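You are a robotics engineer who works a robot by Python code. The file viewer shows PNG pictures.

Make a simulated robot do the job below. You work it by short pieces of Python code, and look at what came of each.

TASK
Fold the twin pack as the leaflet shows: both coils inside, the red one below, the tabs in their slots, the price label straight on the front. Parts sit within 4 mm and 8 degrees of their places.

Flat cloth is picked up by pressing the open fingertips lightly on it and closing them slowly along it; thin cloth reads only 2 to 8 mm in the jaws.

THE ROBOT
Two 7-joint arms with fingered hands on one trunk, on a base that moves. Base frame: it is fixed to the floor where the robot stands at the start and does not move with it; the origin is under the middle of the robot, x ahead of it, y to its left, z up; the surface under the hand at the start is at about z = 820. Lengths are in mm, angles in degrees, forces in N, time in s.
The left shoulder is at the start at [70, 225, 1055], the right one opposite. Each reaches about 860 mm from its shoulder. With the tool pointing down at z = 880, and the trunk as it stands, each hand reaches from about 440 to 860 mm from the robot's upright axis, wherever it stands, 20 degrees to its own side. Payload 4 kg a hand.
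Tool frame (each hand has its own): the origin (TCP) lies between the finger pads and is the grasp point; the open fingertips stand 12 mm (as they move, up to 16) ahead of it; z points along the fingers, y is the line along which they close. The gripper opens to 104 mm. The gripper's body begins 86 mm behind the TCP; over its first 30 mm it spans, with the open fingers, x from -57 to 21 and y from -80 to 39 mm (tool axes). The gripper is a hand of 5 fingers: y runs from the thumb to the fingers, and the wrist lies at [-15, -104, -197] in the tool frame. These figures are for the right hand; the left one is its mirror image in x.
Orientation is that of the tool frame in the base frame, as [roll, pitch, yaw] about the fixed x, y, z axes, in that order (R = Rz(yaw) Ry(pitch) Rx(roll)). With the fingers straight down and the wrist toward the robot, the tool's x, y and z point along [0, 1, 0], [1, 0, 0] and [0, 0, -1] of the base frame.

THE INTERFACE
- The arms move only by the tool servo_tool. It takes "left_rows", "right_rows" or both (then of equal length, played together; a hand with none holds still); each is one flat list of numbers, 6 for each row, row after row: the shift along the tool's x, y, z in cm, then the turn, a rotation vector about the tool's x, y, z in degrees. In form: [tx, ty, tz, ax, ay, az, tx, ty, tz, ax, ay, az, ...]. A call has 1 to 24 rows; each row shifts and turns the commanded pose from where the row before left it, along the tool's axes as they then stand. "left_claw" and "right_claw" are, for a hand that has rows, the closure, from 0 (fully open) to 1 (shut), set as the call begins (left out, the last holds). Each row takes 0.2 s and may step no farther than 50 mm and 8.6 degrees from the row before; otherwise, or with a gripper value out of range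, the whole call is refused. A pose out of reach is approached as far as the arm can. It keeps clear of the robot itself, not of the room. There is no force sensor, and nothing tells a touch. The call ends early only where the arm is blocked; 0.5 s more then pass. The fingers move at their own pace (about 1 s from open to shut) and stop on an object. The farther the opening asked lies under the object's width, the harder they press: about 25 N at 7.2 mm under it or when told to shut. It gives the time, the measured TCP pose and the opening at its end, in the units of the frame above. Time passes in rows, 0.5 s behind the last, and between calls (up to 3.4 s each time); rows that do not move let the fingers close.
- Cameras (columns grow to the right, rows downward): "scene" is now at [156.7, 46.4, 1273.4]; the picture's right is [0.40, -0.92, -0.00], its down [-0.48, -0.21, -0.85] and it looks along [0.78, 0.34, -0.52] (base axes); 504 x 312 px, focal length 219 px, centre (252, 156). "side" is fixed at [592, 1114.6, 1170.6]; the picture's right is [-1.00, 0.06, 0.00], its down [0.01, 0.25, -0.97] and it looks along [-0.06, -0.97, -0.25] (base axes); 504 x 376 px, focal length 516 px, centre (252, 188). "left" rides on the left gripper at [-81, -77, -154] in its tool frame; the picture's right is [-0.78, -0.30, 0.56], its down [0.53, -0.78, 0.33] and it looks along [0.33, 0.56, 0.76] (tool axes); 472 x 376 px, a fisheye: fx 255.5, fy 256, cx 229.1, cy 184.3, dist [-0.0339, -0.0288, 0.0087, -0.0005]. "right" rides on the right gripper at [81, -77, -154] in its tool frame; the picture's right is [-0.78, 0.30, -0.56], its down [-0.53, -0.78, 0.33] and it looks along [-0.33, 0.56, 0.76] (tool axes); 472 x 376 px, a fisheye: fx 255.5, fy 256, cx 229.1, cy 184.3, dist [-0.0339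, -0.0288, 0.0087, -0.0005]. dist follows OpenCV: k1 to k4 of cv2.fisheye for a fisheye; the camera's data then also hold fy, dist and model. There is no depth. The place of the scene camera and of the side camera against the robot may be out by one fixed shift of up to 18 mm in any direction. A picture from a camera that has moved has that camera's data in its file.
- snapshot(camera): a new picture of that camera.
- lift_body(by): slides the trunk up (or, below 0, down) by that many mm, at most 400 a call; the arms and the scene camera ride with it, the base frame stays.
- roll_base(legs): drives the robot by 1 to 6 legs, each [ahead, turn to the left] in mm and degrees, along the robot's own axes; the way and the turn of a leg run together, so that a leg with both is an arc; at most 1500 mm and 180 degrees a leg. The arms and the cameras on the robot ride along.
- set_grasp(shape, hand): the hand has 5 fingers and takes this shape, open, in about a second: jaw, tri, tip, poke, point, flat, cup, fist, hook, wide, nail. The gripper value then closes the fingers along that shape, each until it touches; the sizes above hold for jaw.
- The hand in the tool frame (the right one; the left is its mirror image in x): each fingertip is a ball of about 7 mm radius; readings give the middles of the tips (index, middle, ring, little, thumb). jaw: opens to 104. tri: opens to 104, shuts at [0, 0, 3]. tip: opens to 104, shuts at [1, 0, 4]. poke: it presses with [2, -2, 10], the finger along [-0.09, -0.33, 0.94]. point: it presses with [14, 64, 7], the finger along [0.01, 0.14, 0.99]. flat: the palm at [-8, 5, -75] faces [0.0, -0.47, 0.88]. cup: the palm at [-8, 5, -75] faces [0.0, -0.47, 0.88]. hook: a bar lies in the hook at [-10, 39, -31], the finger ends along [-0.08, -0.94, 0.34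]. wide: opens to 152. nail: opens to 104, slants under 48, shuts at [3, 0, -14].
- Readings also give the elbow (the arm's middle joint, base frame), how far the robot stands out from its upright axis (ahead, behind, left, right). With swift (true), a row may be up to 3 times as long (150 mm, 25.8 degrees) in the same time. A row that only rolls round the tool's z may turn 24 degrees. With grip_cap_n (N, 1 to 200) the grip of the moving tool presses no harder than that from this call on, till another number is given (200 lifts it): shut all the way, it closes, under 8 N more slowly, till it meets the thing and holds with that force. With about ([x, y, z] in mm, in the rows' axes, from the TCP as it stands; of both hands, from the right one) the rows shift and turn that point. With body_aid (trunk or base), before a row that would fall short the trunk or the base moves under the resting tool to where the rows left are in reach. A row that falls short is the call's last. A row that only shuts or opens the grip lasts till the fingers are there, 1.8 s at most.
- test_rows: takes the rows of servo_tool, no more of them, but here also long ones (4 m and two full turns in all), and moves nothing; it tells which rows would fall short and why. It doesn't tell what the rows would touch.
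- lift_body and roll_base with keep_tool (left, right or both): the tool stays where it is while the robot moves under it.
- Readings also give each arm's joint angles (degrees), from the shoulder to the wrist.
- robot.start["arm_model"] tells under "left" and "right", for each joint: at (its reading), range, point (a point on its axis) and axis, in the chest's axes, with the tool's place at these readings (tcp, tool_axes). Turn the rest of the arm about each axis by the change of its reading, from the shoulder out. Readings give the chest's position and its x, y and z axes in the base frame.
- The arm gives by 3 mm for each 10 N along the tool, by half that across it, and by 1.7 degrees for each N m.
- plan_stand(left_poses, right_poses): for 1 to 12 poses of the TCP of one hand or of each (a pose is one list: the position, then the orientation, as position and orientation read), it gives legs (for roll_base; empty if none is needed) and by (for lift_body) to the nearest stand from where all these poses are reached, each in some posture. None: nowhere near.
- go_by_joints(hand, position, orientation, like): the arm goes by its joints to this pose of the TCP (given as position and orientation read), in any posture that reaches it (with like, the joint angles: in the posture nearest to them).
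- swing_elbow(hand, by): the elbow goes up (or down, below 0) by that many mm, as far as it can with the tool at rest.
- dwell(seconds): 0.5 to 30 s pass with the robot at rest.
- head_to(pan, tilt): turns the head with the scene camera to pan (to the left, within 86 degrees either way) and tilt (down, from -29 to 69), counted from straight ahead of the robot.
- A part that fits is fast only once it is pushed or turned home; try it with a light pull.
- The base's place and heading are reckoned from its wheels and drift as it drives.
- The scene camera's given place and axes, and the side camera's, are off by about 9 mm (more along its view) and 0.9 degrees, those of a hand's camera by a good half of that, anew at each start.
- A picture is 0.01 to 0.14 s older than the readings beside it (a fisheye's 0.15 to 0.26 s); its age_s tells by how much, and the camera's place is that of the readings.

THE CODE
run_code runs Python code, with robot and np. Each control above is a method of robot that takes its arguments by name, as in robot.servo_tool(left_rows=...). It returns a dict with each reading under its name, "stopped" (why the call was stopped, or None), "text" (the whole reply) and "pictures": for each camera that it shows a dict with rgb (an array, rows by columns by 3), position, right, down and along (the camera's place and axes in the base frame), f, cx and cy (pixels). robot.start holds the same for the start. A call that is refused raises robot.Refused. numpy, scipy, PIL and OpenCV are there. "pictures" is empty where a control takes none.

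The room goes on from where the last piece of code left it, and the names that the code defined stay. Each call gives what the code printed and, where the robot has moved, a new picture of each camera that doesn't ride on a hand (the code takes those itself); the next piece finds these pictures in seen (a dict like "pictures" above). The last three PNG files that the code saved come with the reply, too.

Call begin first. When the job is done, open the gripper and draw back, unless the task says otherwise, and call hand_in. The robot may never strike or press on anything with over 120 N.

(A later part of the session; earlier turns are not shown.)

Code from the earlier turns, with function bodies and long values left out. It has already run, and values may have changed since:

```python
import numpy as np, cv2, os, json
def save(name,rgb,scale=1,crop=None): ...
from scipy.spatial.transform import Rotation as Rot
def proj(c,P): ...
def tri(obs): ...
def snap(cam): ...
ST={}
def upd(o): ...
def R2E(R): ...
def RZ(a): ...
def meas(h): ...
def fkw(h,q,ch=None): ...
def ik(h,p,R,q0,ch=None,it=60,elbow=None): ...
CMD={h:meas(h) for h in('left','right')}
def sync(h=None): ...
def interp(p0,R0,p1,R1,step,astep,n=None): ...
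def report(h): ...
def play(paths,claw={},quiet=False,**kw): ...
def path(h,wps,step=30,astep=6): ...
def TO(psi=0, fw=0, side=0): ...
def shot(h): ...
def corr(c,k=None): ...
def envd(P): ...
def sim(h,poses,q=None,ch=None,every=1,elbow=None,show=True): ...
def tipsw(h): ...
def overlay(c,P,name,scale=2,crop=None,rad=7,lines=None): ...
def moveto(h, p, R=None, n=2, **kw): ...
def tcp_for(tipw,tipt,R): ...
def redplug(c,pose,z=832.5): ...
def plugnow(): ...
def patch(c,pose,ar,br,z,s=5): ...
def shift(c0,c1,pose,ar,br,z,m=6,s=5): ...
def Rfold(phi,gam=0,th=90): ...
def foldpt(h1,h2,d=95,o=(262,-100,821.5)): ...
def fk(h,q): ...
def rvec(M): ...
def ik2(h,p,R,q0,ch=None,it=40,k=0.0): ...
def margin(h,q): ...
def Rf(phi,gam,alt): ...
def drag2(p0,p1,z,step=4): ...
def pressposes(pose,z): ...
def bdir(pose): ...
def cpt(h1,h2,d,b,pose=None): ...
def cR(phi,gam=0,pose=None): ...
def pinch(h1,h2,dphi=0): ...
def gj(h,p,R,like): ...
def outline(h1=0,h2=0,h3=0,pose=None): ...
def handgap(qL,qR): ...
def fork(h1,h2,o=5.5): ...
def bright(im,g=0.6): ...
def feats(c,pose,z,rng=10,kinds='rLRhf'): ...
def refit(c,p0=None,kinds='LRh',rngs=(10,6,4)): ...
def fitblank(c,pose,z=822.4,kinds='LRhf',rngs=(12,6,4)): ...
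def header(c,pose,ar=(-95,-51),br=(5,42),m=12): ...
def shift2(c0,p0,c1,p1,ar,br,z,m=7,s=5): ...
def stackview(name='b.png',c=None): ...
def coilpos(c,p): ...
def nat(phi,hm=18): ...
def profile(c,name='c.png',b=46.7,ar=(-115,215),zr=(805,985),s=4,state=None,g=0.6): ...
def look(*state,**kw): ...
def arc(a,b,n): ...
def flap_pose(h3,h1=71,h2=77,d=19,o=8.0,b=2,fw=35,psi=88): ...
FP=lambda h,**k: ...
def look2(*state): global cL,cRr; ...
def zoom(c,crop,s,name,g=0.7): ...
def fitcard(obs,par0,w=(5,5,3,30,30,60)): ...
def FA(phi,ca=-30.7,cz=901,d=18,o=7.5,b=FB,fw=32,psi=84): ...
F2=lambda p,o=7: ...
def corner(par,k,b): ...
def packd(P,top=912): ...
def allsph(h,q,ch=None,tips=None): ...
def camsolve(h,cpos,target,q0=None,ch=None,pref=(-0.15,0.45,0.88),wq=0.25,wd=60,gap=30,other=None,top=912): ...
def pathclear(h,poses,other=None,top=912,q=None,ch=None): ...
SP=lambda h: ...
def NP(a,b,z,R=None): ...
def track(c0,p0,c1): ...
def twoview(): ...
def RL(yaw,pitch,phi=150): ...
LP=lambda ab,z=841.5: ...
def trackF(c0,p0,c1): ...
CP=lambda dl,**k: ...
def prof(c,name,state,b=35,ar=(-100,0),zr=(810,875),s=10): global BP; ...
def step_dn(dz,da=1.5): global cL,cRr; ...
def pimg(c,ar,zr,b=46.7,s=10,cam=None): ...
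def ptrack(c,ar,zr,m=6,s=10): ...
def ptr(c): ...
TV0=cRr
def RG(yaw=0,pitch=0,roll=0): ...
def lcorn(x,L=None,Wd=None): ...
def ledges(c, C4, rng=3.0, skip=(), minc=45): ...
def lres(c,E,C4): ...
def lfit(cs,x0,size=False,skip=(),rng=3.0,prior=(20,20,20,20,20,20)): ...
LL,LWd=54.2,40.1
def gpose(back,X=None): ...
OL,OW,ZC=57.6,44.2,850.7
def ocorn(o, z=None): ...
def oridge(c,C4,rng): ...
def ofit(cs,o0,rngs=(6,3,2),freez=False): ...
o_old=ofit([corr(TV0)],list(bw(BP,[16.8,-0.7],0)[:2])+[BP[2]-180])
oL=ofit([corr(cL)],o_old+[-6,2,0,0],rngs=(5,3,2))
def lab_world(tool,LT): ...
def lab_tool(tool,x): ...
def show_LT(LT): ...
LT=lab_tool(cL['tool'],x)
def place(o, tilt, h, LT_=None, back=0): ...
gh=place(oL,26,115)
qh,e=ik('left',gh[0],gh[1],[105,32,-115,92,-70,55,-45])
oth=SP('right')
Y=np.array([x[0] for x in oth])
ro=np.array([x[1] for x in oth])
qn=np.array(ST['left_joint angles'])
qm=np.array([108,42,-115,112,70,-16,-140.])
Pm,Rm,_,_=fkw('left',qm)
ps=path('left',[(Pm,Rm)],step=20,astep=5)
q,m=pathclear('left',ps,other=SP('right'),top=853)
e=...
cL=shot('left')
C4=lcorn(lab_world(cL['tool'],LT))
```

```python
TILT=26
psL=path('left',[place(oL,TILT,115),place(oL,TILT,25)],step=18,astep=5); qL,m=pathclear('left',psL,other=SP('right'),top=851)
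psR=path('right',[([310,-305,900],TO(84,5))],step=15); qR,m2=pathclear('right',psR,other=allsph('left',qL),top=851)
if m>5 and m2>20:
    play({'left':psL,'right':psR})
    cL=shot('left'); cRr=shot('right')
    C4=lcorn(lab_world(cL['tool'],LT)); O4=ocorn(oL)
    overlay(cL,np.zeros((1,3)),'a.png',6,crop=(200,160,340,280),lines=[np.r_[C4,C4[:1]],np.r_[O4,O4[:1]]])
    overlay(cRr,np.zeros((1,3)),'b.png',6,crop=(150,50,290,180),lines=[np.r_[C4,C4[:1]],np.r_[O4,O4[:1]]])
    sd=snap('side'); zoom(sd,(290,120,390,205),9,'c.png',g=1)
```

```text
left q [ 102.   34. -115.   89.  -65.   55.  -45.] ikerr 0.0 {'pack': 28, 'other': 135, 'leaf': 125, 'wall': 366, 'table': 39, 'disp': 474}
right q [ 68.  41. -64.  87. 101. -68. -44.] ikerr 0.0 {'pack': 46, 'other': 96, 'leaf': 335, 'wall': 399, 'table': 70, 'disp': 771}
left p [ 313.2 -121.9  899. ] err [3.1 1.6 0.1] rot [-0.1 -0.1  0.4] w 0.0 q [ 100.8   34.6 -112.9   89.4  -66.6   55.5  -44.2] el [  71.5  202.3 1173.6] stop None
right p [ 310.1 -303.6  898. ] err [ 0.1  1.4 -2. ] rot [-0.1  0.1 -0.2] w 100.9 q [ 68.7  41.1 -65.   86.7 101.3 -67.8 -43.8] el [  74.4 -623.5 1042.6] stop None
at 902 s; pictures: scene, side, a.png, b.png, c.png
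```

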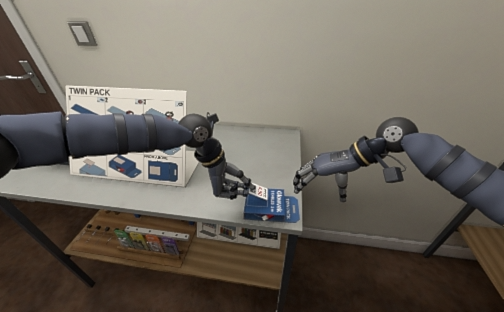

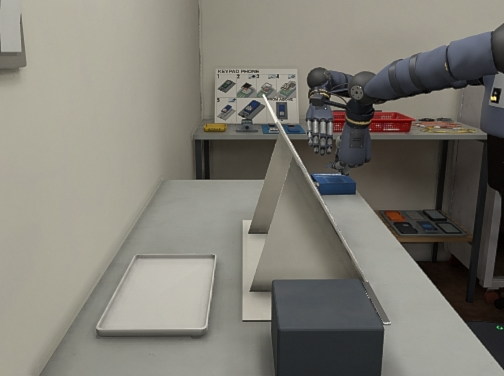

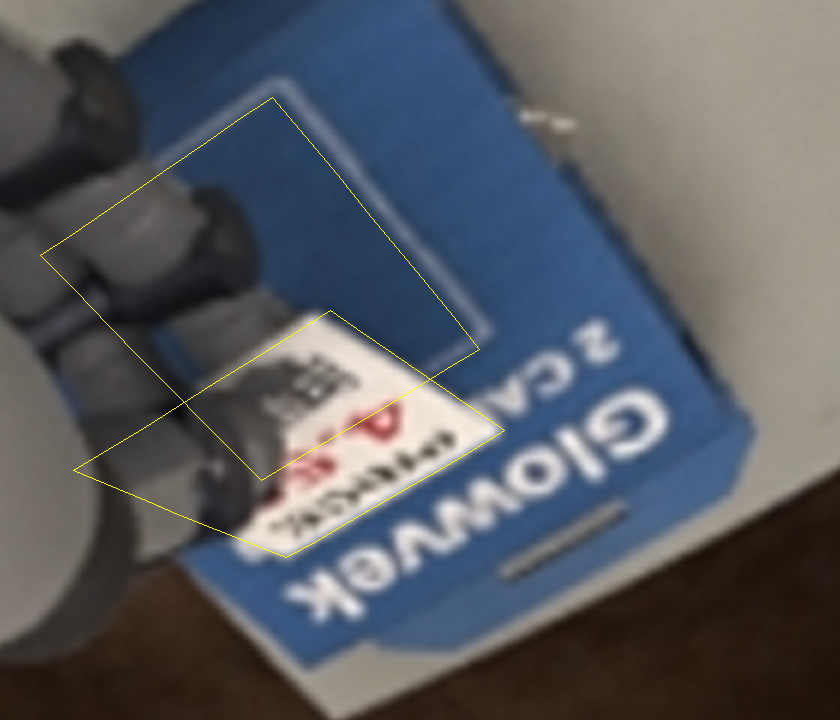

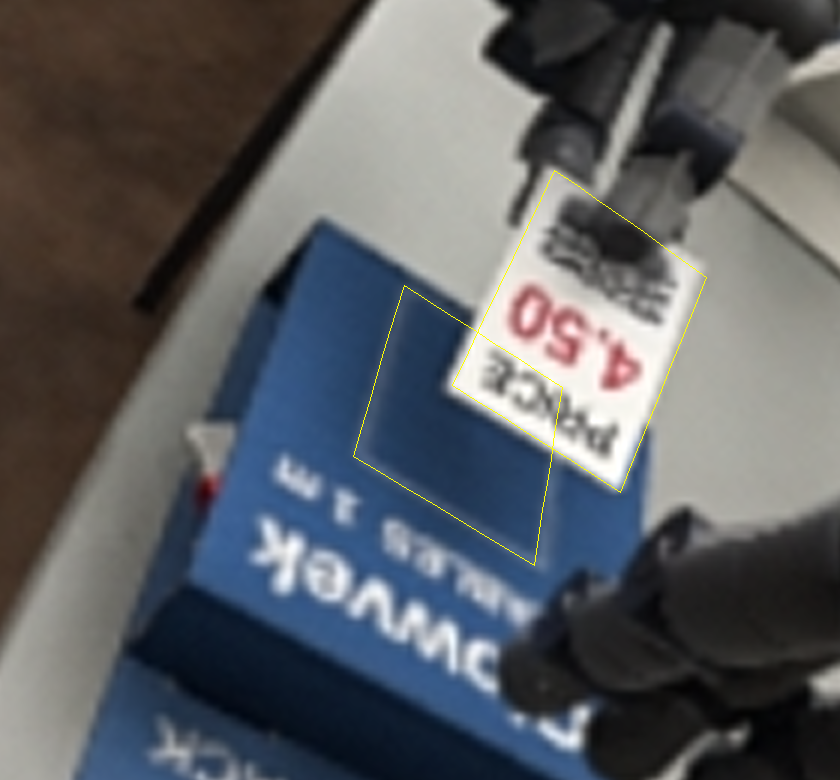

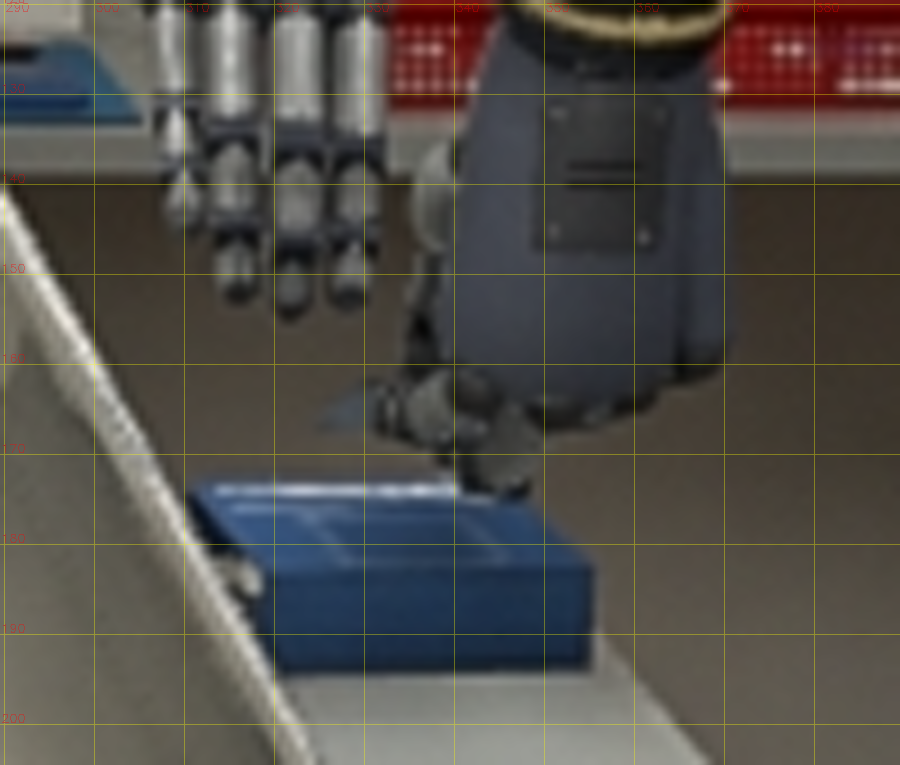

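```python
from scipy.ndimage import gaussian_filter, binary_dilation, binary_opening
from scipy.optimize import minimize
GS=0.5; gu=np.arange(-34,75,GS); gv=np.arange(-45,45,GS); GU,GV=np.meshgrid(gu,gv)
def cpts(o):
    t=np.radians(o[2]); return np.stack([o[0]+GU*np.cos(t)-GV*np.sin(t),o[1]+GU*np.sin(t)+GV*np.cos(t),np.full_like(GU,o[3])],-1)
def csamp(c,o):
    uv=proj(c,cpts(o)).astype(np.float32); return cv2.remap(np.asarray(c['rgb']).astype(np.float32),uv[...,0],uv[...,1],cv2.INTER_CUBIC),uv
def hp(im):
    g=np.log(np.clip(im[...,0],8,None)+10); return gaussian_filter(g,1.3)-gaussian_filter(g,5)
CREF=hp(csamp(corr(TV0),o_old)[0])
def creg(c,o0,lab=None,freez=True):
    im,uv=csamp(c,o0); occ=(im[...,2]-im[...,0]<0.22*im[...,2])&(im.mean(-1)<150); occ=binary_opening(occ,iterations=5)|(im.sum(-1)<5)
    if lab is not None:
        m=np.zeros(np.asarray(c['rgb']).shape[:2],np.uint8); cv2.fillPoly(m,[np.round(proj(c,lcorn(lab))).astype(np.int32)],1)
        occ|=cv2.remap(m,uv[...,0],uv[...,1],cv2.INTER_NEAREST)>0
    M=~binary_dilation(occ,iterations=13); A_=CREF[M]-CREF[M].mean(); A_/=np.linalg.norm(A_)
    def f(d):
        B_=hp(csamp(c,o0+np.r_[d[:3],d[3] if freez else 0])[0])[M]; B_=B_-B_.mean(); return -(A_@B_)/np.linalg.norm(B_)
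    best=min((f(np.array([i,j,0,0.])),i,j) for i in np.arange(-6,6.1,1.5) for j in np.arange(-6,6.1,1.5))
    x0=np.array([best[1],best[2],0,0.]); so=minimize(f,x0,method='Nelder-Mead',options=dict(initial_simplex=np.r_[[x0],x0+np.eye(4)*[1,1,0.7,1.5]],xatol=0.05,fatol=1e-4))
    o=o0+np.r_[so.x[:3],so.x[3] if freez else 0]; print('cover',o.round(1),'ncc',round(-so.fun,2),'free',round(M.mean(),2)); return o
def tocanon(c,o,oc):
    # move the camera so that the cover it sees lies at oc
    Rz=RZ(oc[2]-o[2]); d=dict(c); P0=np.array([o[0],o[1],o[3]]); P1=np.array([oc[0],oc[1],oc[3]])
    d['position']=P1+Rz@(np.asarray(c['position'])-P0)
    for k in ('right','down','along'): d[k]=Rz@np.asarray(c[k])
    return d
OC=np.array([314.,-141.,-88.,ZC])
def relmeas(x0,skip=[(0,0.0,0.0)],freez=False):
    a=corr(cL); b=corr(cRr); oa=creg(a,OC,x0,freez); ob=creg(b,OC,x0,freez)
    a=tocanon(a,oa,OC); b=tocanon(b,ob,OC)
    x=x0.copy(); x[:2]+=OC[:2]-(oa[:2]+ob[:2])/2
    x=lfit([a,b],x,skip=[(0,0,0.6)],rng=4); rep_lab(x); return x,a,b
def rep_lab(x):
    C=(lcorn(x)-[OC[0],OC[1],ZC])@RZ(OC[2]); R=RZ(OC[2]).T@Rot.from_rotvec(np.radians(x[3:6])).as_matrix()
    print('far corners',C[2].round(1),C[3].round(1),'want',(LL/2,LWd/2),'rpy',Rot.from_matrix(R).as_euler('xyz',degrees=True).round(1)); return C
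xl,ca_,cb_=relmeas(lab_world(cL['tool'],LT))
_=relmeas(lab_world(cL['tool'],LT),freez=True)
```

```text
cover [ 314.3 -138.9  -87.8  850.7] ncc 0.96 free 0.49
cover [ 313.1 -140.5  -87.5  850.7] ncc 0.88 free 0.67
label [ 314.6 -143.7  888.2   20.2   19.1  -84.8   54.2   40.1] rms 0.4 [[5, 15, 15, 1], [3, 15, 15, 13]]
far corners [26.8 21.4 26.5] [ 27.7 -18.7  25.4] want (27.1, 20.05) rpy [ 1.7 25.2  2.1]
cover [ 314.2 -139.   -87.9  850.5] ncc 0.96 free 0.49
cover [ 313.1 -140.6  -87.4  850.8] ncc 0.88 free 0.67
label [ 314.6 -143.7  888.2   20.2   19.1  -84.8   54.2   40.1] rms 0.4 [[5, 15, 15, 1], [3, 15, 15, 13]]
far corners [26.8 21.4 26.5] [ 27.8 -18.6  25.4] want (27.1, 20.05) rpy [ 1.6 25.2  2.1]
at 902 s; pictures: none, as the robot has not moved
```

```python
ex=RZ(OC[2])@[1,0,0]; ey=RZ(OC[2])@[0,1,0]
def lcorrect(x,h,kyaw=1,kroll=1,xt=0.0):
    C=(lcorn(x)-[OC[0],OC[1],ZC])@RZ(OC[2]); mid=(C[2]+C[3])/2; d=C[2]-C[3]
    yaw=np.degrees(np.arctan2(-d[0],d[1])); roll=np.degrees(np.arctan2(d[2],d[1]))
    Rc=RZ(-kyaw*yaw)@Rot.from_rotvec(-np.radians(kroll*roll)*ex).as_matrix()
    piv=(lcorn(x)[2]+lcorn(x)[3])/2; sh=ex*(LL/2+xt-mid[0])-ey*mid[1]+np.array([0,0,h-mid[2]])
    p,R=CMD['left']; print('corr yaw',round(-yaw,1),'roll',round(-roll,1),'shift',sh.round(1))
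    return piv+Rc@(p-piv)+sh,Rc@R
g=lcorrect(xl,5)
o=upd(robot.set_grasp(shape='tri',hand='right')); print(ST['right_fingertips'])
play({'left':path('left',[g],step=4),'right':path('right',[([312,-285,885],TO(83,6))],step=6)})
def look3():
    global cL,cRr
    cL=shot('left'); cRr=dict(snap('right')); cRr['tool']=meas('right'); cRr['hand']='right'
    zoom(cL,(200,165,320,275),7,'a.png',g=0.8); u,v=proj(corr(cRr),np.array([OC[0],OC[1],ZC+8])).astype(int); zoom(cRr,(u-55,v-50,u+55,v+55),8,'b.png',g=0.7)
look3(); xl,ca_,cb_=relmeas(lab_world(cL['tool'],LT))
```

```text
corr yaw -1.4 roll -1.5 shift [ -1.4   0.1 -20.9]
[[7.8, 57.8, 2.3], [-9.1, 59.4, 3.7], [-25.2, -6.4, -52.0], [-36.5, -9.0, -56.1], [0.0, -59.5, 1.5]]
left p [ 311.4 -122.5  878.2] err [1.  0.7 0.1] rot [ 0.  -0.2  0.2] w 0.0 q [  97.8   33.6 -112.5   86.6  -65.9   55.9  -47.8] el [  76.9  196.3 1162.6] stop None
right p [ 312.8 -282.8  883.2] err [ 0.8  2.2 -1.8] rot [-0.1  0.  -0.1] w 101.0 q [ 67.1  39.  -65.5  86.4  99.3 -64.7 -42.5] el [  81.1 -613.9 1033.6] stop None
cover [ 312.3 -139.4  -87.8  850.7] ncc 0.97 free 0.57
cover [ 313.5 -142.8  -87.6  850.7] ncc 0.9 free 0.49
label [ 313.9 -144.3  867.1   19.2   20.1  -86.9   54.2   40.1] rms 0.26 [[5, 15, 15, 4], [2, 15, 15, 15]]
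far corners [28.  19.6  4.8] [ 27.7 -20.5   4.9] want (27.1, 20.05) rpy [-0.2 25.2 -0.5]
at 906 s; pictures: scene, side, a.png, b.png
```

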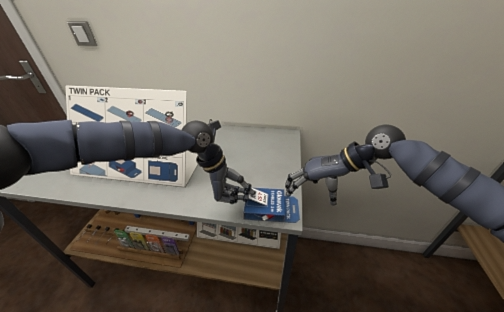

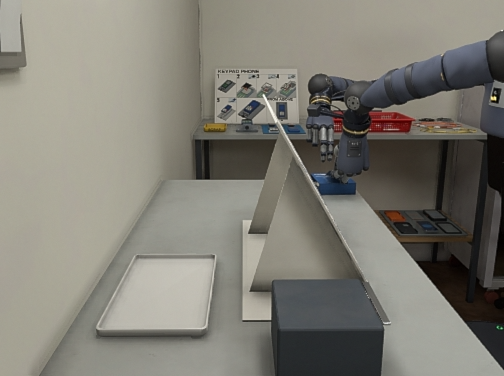

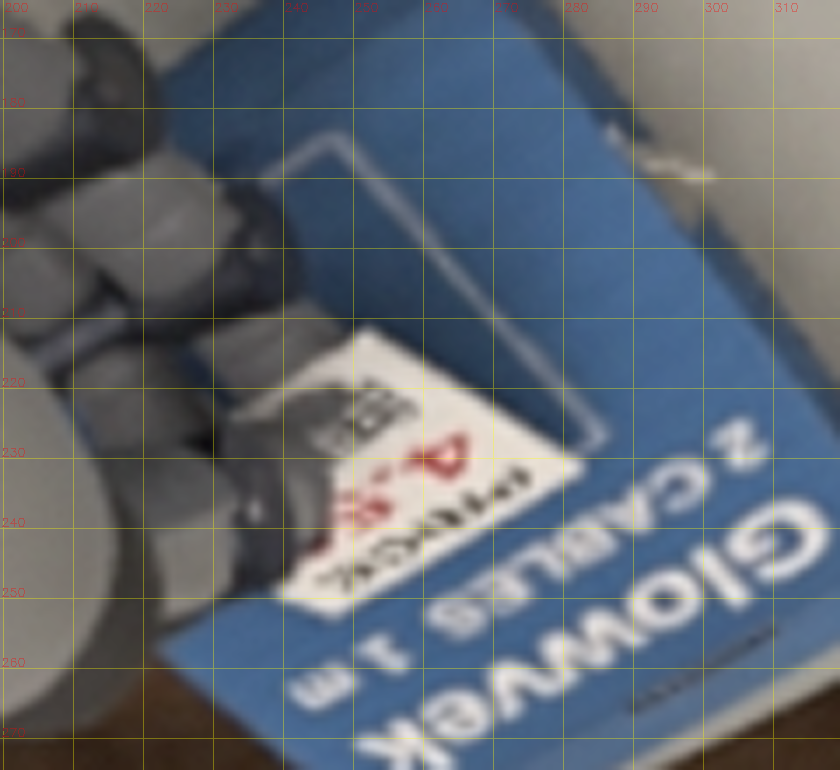

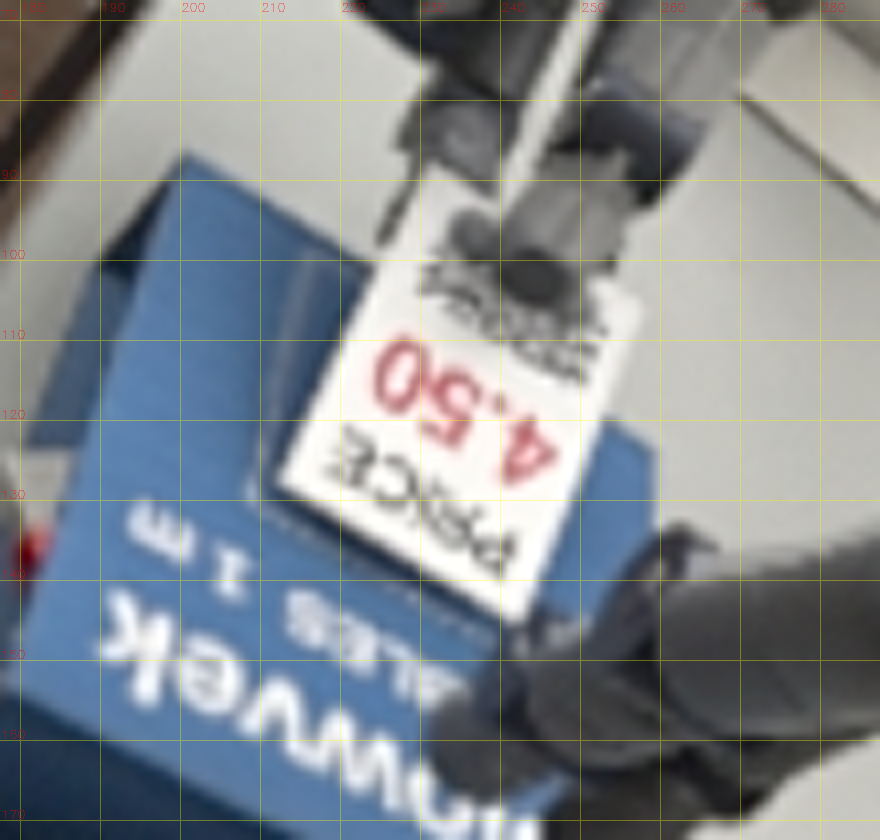

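```python
g=lcorrect(xl,-0.7,kyaw=0.5,kroll=0.5)
p_,R_=CMD['left']; gm=g[0].copy(); gm[2]=p_[2]-1.5
play({'left':[(gm,g[1])]+interp(gm,g[1],g[0],g[1],1.5,5)})
look3(); xl,ca_,cb_=relmeas(lab_world(cL['tool'],LT))
```

```text
corr yaw 0.4 roll 0.2 shift [ 0.4  0.8 -5.6]
left p [ 311.6 -121.6  872.6] err [1.  0.9 0.1] rot [ 0.  -0.2  0.1] w 0.0 q [  97.2   33.6 -112.6   86.3  -66.1   55.5  -48. ] el [  75.6  201.9 1159.9] stop None
cover [ 312.2 -138.5  -87.8  850.7] ncc 0.96 free 0.59
cover [ 313.4 -142.9  -87.7  850.7] ncc 0.93 free 0.45
label [ 314.2 -143.5  862.2   17.4   18.5  -87.1   54.2   40.1] rms 0.27 [[4, 15, 14, 4], [1, 14, 15, 15]]
far corners [27.5 20.   0.9] [ 27.3 -20.1   1.1] want (27.1, 20.05) rpy [-0.4 23.  -0.4]
at 907 s; pictures: scene, side, a.png, b.png
```

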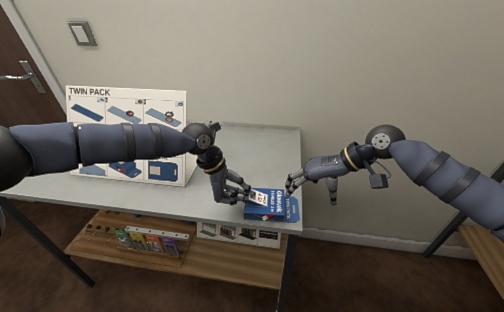

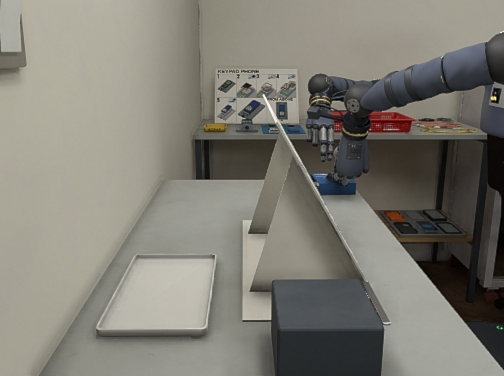

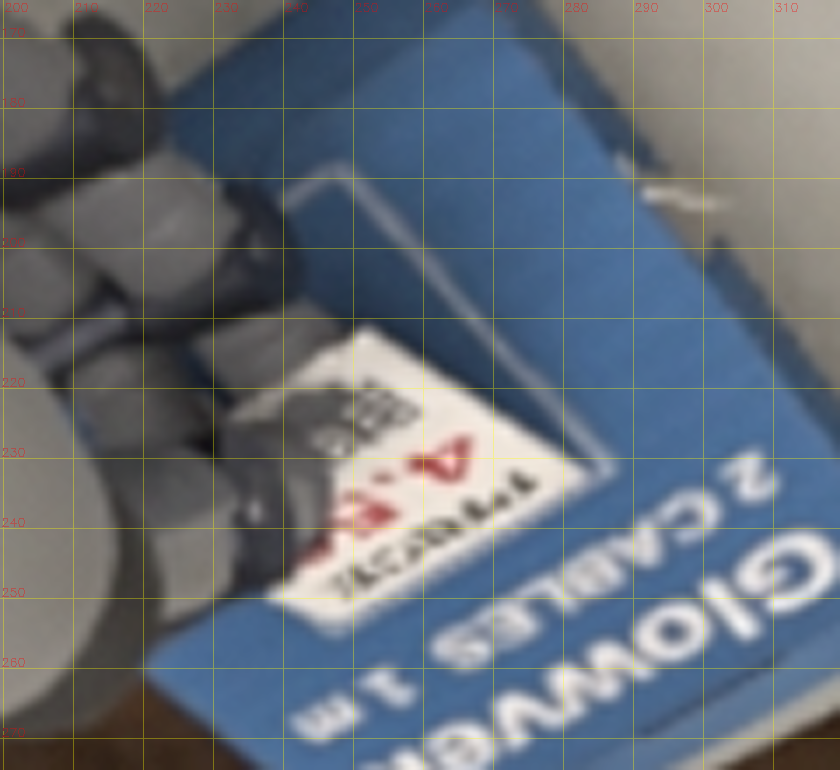

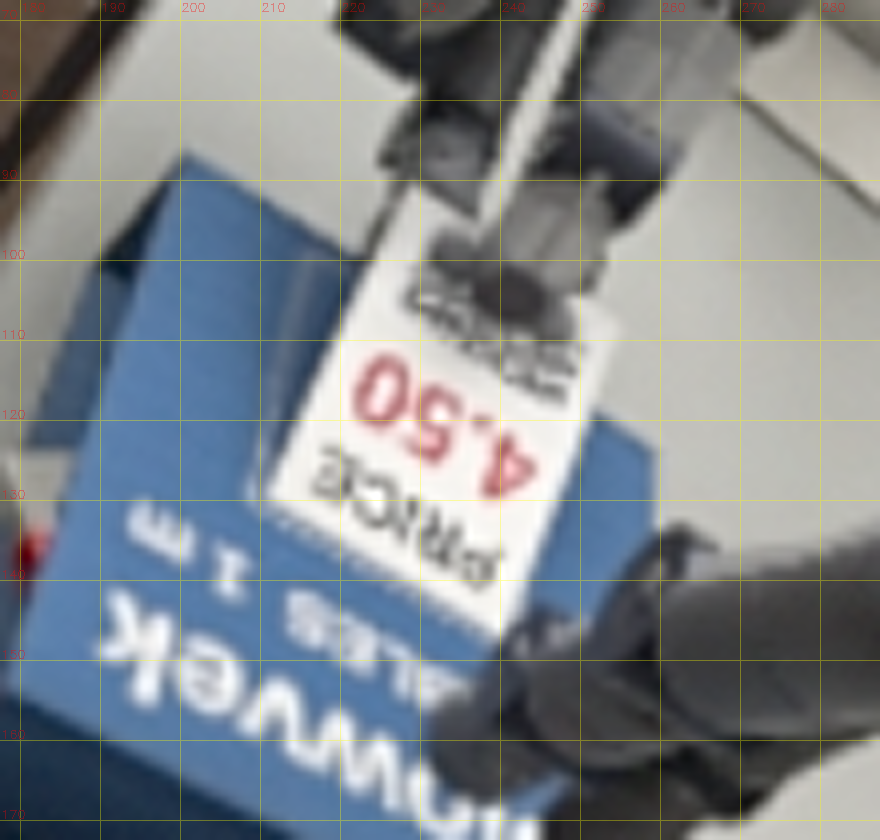

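```python
oRr=np.array([313.2,-142.2]); RP=TO(84,6)
ft=np.array([[7.6,57,3.0],[-9,59.2,3.5]]); FM=ft.mean(0)
def RPp(x,z,y=0,R=None):
    R=RP if R is None else R
    return tcp_for(np.r_[oRr,0]+ex*x+ey*y+[0,0,z],FM,R),R
print((ft@RP.T)@RZ(OC[2]))
ps=path('right',[RPp(40,876),RPp(25.5,872),RPp(25.5,866)],step=8); qR=sim('right',ps); print(handgap(ST['left_joint angles'],qR))
play({'right':ps})
cL=shot('left'); cRr=shot('right')
T=tipsw('right')[:2]; print((T-np.r_[oRr,ZC])@RZ(OC[2]))
zoom(cL,(210,190,330,300),7,'a.png',g=0.8); zoom(cRr,(190,110,300,215),8,'b.png',g=0.7)
print(proj(corr(cL),T+[-1,3.5,0]))
```

```text
[[-57.5   0.4   3. ]
 [-57.4  17.2   2.7]]
right q [ 66.6  31.7 -68.4  84.4  95.  -61.1 -39.1] ikerr 0.0 elbow [  97.4 -576.4 1021.3] {'leaf': (264, 'fing'), 'wall': (404, 'palm'), 'table': (70, 'thumb'), 'disp': (695, 'fing')}
(45, 'thumb', 'fing')
right p [ 307.2 -224.3  862.1] err [-0.1  1.1 -1.1] rot [-0.1  0.  -0.1] w 101.0 q [ 66.1  31.4 -67.7  84.4  94.2 -61.7 -38.7] el [  97.6 -577.7 1017. ] stop None
[[23.7 -8.3 15.6]
 [24.4  8.7 14.3]]
[[256.8 257.4]
 [273.4 247.6]]
at 910 s; pictures: scene, side, a.png, b.png
```

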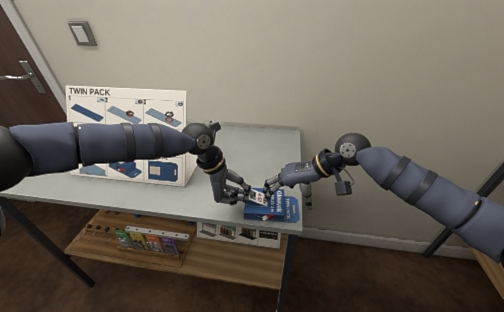

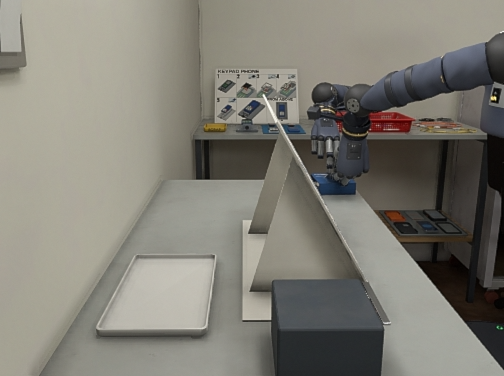

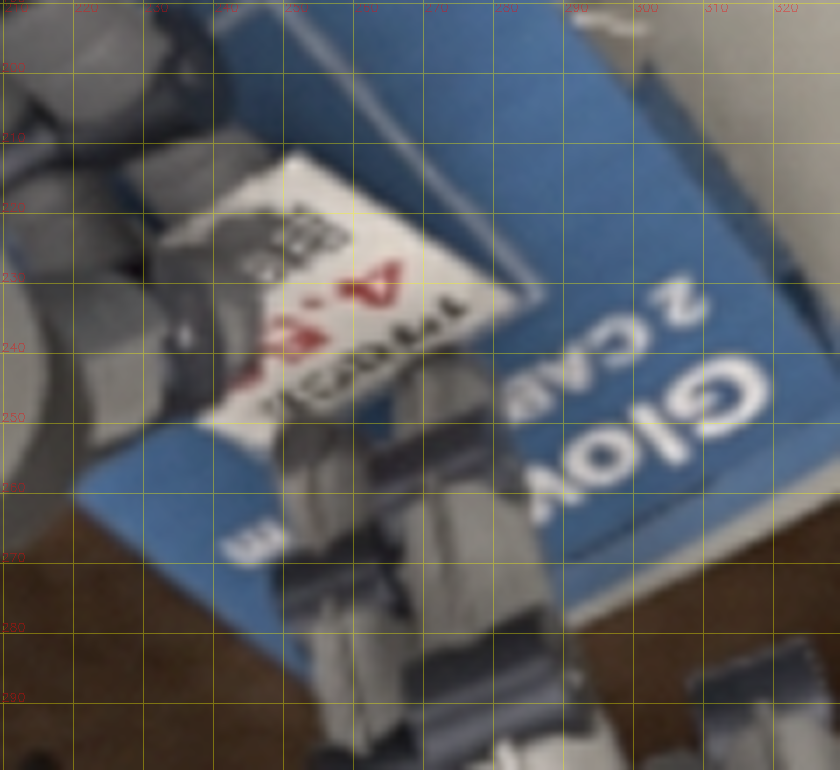

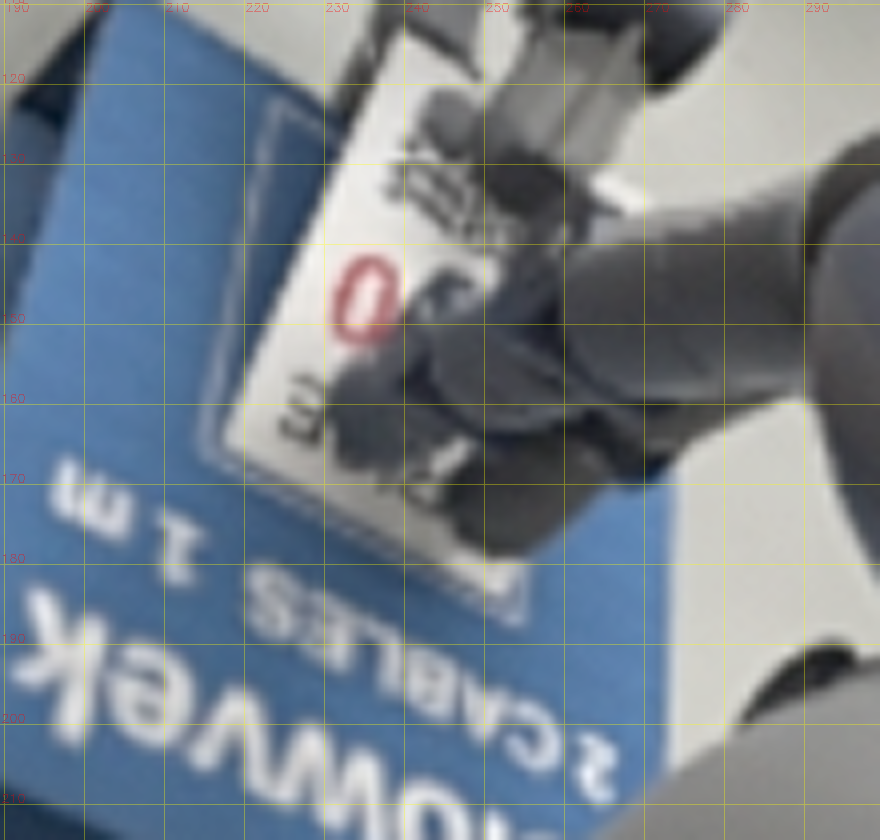

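```python
b=corr(cRr); b=tocanon(b,creg(b,OC,xl,False),OC)
Tt=np.array([tri([(ca_,255.5,255.5),(b,237.5,161.5)])[0],tri([(ca_,273,246.5),(b,252.5,172)])[0]]); Tt=(Tt-[OC[0],OC[1],ZC])@RZ(OC[2]); print(Tt)
dx=np.clip(25.3-Tt[:,0].mean(),-2.5,2.5); dy=np.clip(-Tt[:,1].mean(),-2,2); print(dx,dy)
XP,YP=25.5+dx,dy
play({'right':[RPp(XP,z,YP) for z in (865,864,863,862,861,860,859.2,858.6)]})
cL=shot('left'); cRr=shot('right'); T=tipsw('right')[:2]; print((T-np.r_[oRr,ZC])@RZ(OC[2]))
zoom(cL,(210,190,330,300),7,'a.png',g=0.8); zoom(cRr,(190,110,300,215),8,'b.png',g=0.7)
```

```text
cover [ 315.1 -140.8  -87.8  850.7] ncc 0.98 free 0.52
[[23.2 -8.7 13.3]
 [24.6  8.8 12.8]]
1.3936039901544142 -0.07817580992315776
right p [ 306.9 -226.4  858.1] err [-0.4  0.4  2.3] rot [ 0.1  0.1 -0.1] w 100.4 q [ 65.4  31.6 -67.5  84.2  94.2 -61.2 -39.5] el [  96.1 -574.4 1015.2] stop None
[[26.  -8.7 11.8]
 [26.7  8.3 10.4]]
at 913 s; pictures: scene, side, a.png, b.png
```

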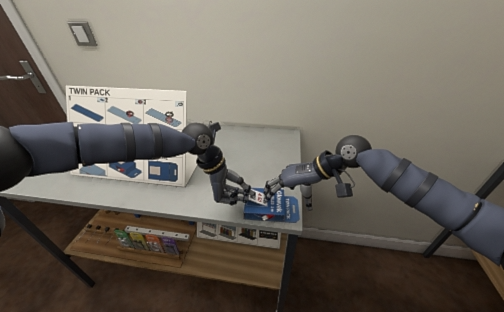

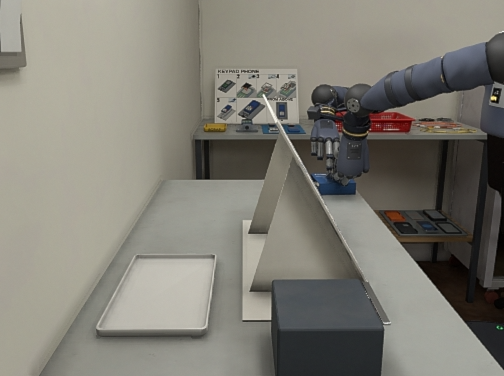

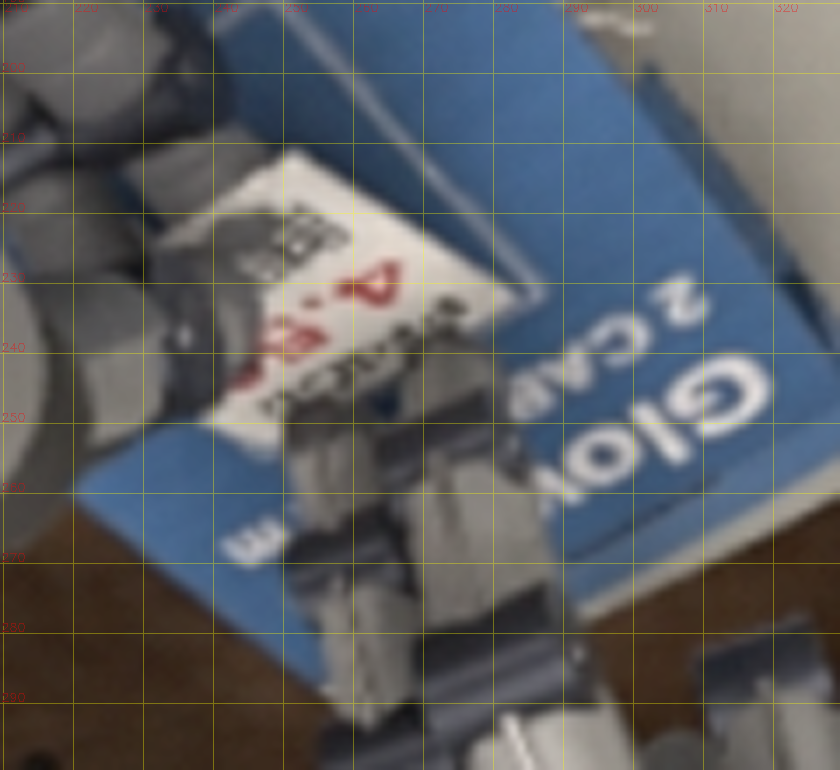

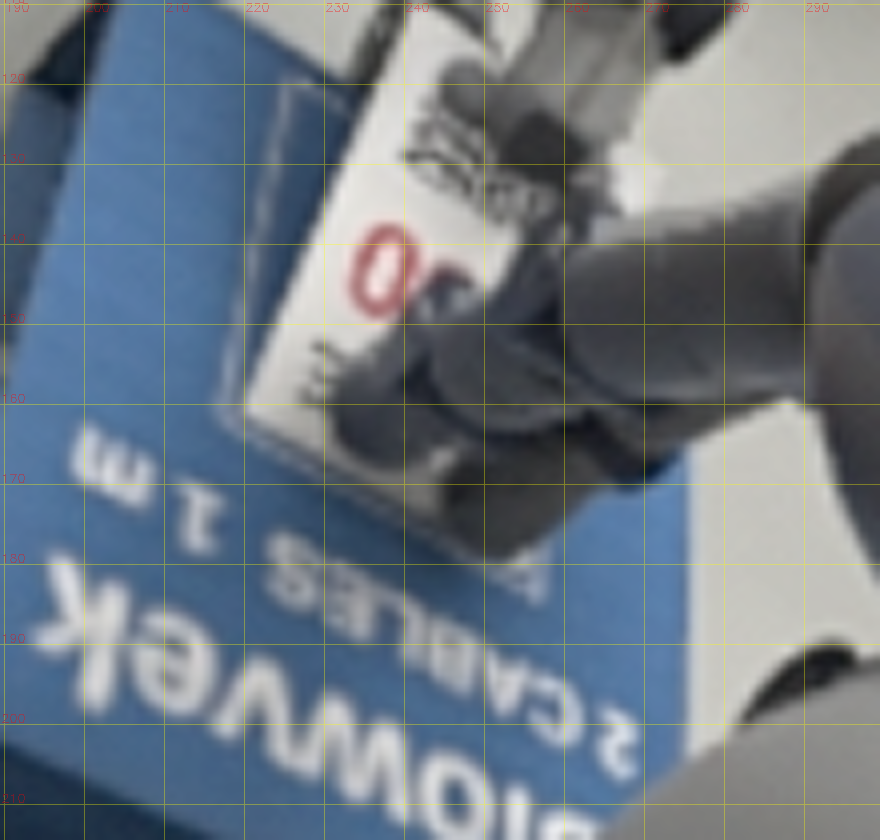

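```python
play({'right':[RPp(XP,859.4,YP)]})
p_,R_=CMD['left']
play({'left':[(p_+[0,0,0.5],R_)]*3},{'left':0.94}); print(ST['left_fingertips'])
cL=shot('left'); zoom(cL,(210,190,330,300),7,'c.png',g=0.8)
play({'left':[(p_+[0,0,0.5]-ex*s,R_) for s in (1.5,3,4.5,6,7.5,9,11,13,15,18,22,26)]})
cL=shot('left'); cRr=shot('right')
zoom(cL,(210,180,330,290),7,'a.png',g=0.8); zoom(cRr,(190,105,300,210),8,'b.png',g=0.7)
```

```text
right p [ 306.9 -227.5  857.8] err [-0.4 -0.7  1.2] rot [ 0.1  0.1 -0.2] w 100.9 q [ 65.4  31.8 -67.5  84.4  94.2 -61.1 -39.3] el [  90.9 -575.8 1015.8] stop None
left p [ 311.7 -120.8  874.6] err [1.1 1.7 1.6] rot [ 0.  -0.2  0.1] w 4.2 q [  97.3   33.5 -112.6   86.3  -66.1   55.6  -48. ] el [  75.6  201.9 1159.9] stop None
[[-9.4, 8.3, 4.4], [9.0, 6.6, 2.9], [23.7, -4.1, -64.6], [37.8, -6.2, -70.9], [0.3, -9.1, 2.9]]
left p [310.2 -95.  872.2] err [ 0.5  1.5 -0.8] rot [-0.1 -0.2  0. ] w 6.7 q [  97.1   37.1 -112.4   87.1  -66.1   56.6  -50.8] el [  65.3  212.8 1157.8] stop None
at 920 s; pictures: scene, side, c.png, a.png, b.png
```

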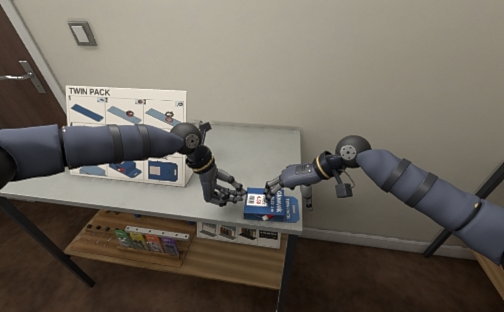

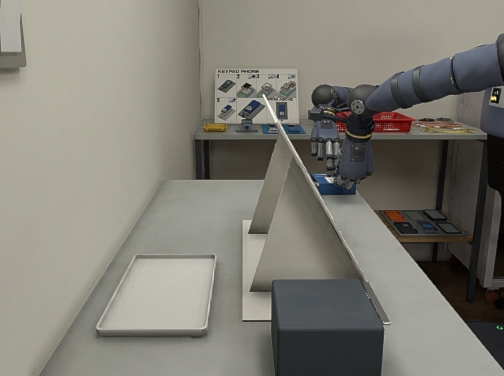

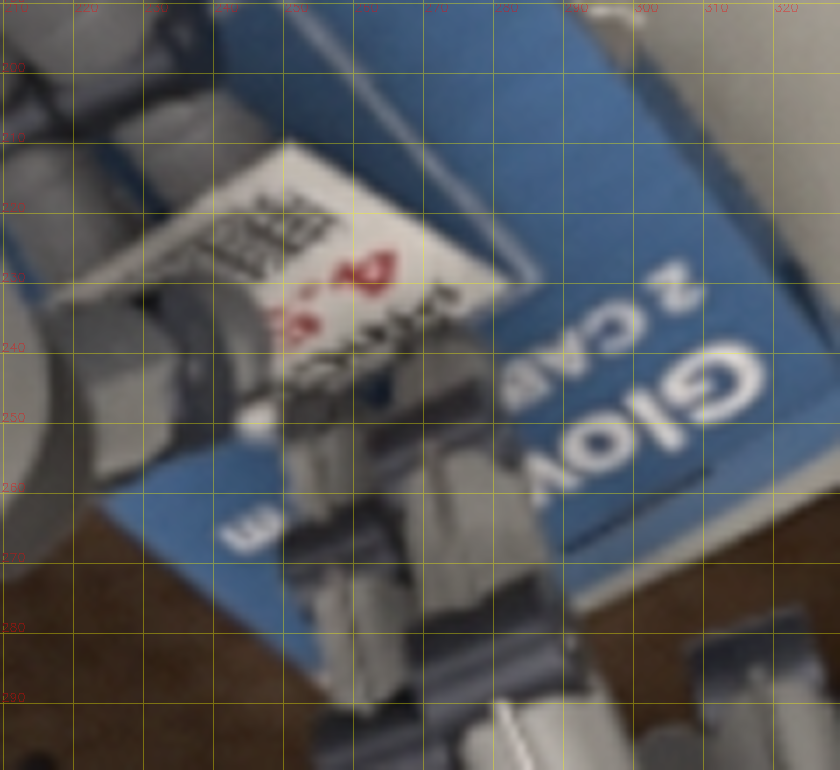

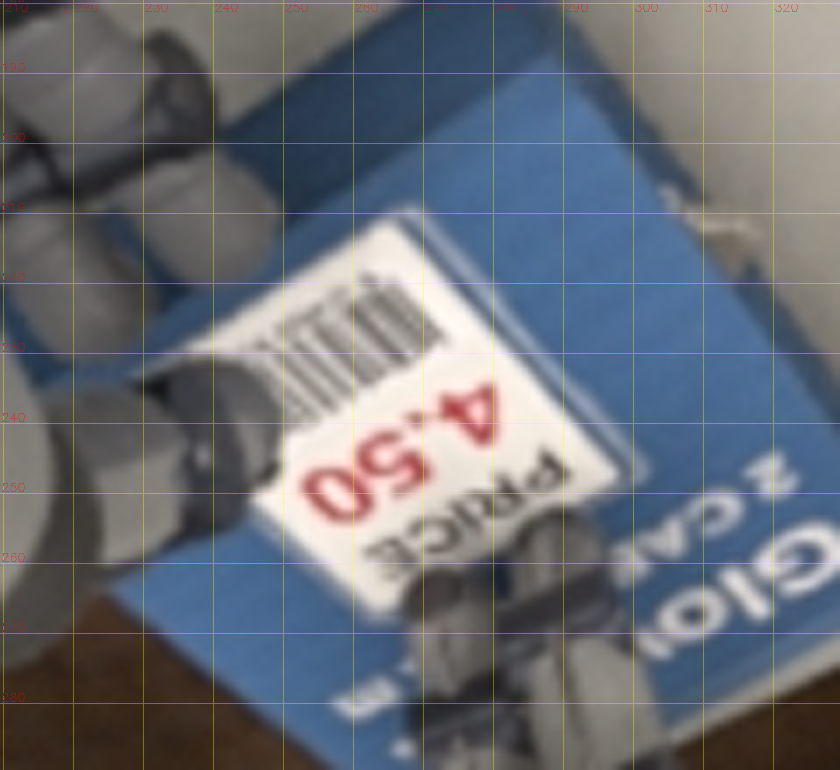

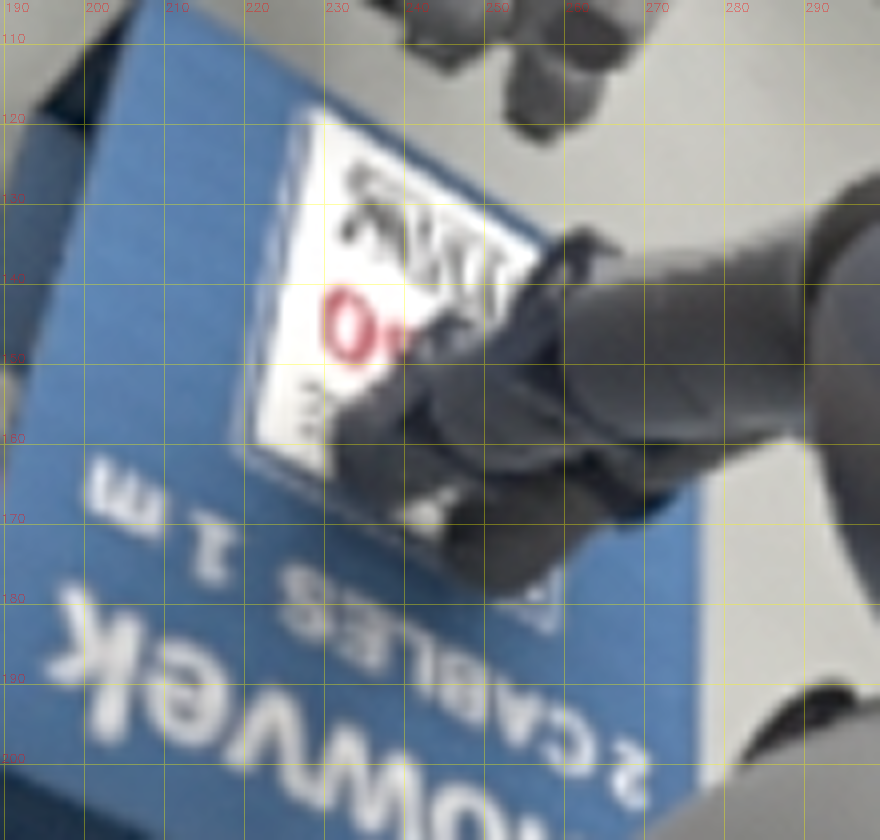

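```python
p_,R_=CMD['left']
play({'left':path('left',[(p_-ex*15+[0,0,25],None)],step=8),'right':[RPp(XP,z,YP) for z in (861,864,870,878)]+[RPp(40,885),RPp(55,888)]})
look3()
x0=np.r_[OC[0],OC[1],ZC+1,0,0,OC[2]]
xl,ca_,cb_=relmeas(x0); print((lcorn(xl)-[OC[0],OC[1],ZC])@RZ(OC[2]))
u,v=proj(corr(cL),np.array([OC[0],OC[1],ZC])).astype(int); zoom(cL,(u-55,v-50,u+55,v+55),8,'a.png',g=0.8)
```

```text
left p [310.8 -81.8 898.5] err [ 1.6 -0.3  0.5] rot [-0.1 -0.2  0. ] w 6.8 q [  99.4   39.4 -111.2   87.7  -64.8   59.9  -51.8] el [  54.8  224.4 1170.1] stop None
right p [ 308.2 -256.2  885.8] err [-0.1 -1.3  0.6] rot [-0.1  0.  -0. ] w 101.1 q [ 67.7  35.7 -66.3  86.3  97.6 -64.1 -40.1] el [  91.7 -595.8 1030.1] stop None
cover [ 312.3 -139.   -87.7  850.7] ncc 0.91 free 0.56
cover [ 313.5 -141.7  -87.7  850.7] ncc 0.97 free 0.51
label [ 313.7 -140.2  851.3   -0.7   -0.1  -88.2   54.2   40.1] rms 0.5 [[6, 15, 15, 12], [6, 5, 10, 15]]
far corners [26.4 19.7  0.7] [ 26.2 -20.4   1. ] want (27.1, 20.05) rpy [-0.4 -0.5 -0.2]
[[-28.  -20.2   0.5]
 [-27.8  19.9   0.2]
 [ 26.4  19.7   0.7]
 [ 26.2 -20.4   1. ]]
at 922 s; pictures: scene, side, b.png, a.png
```

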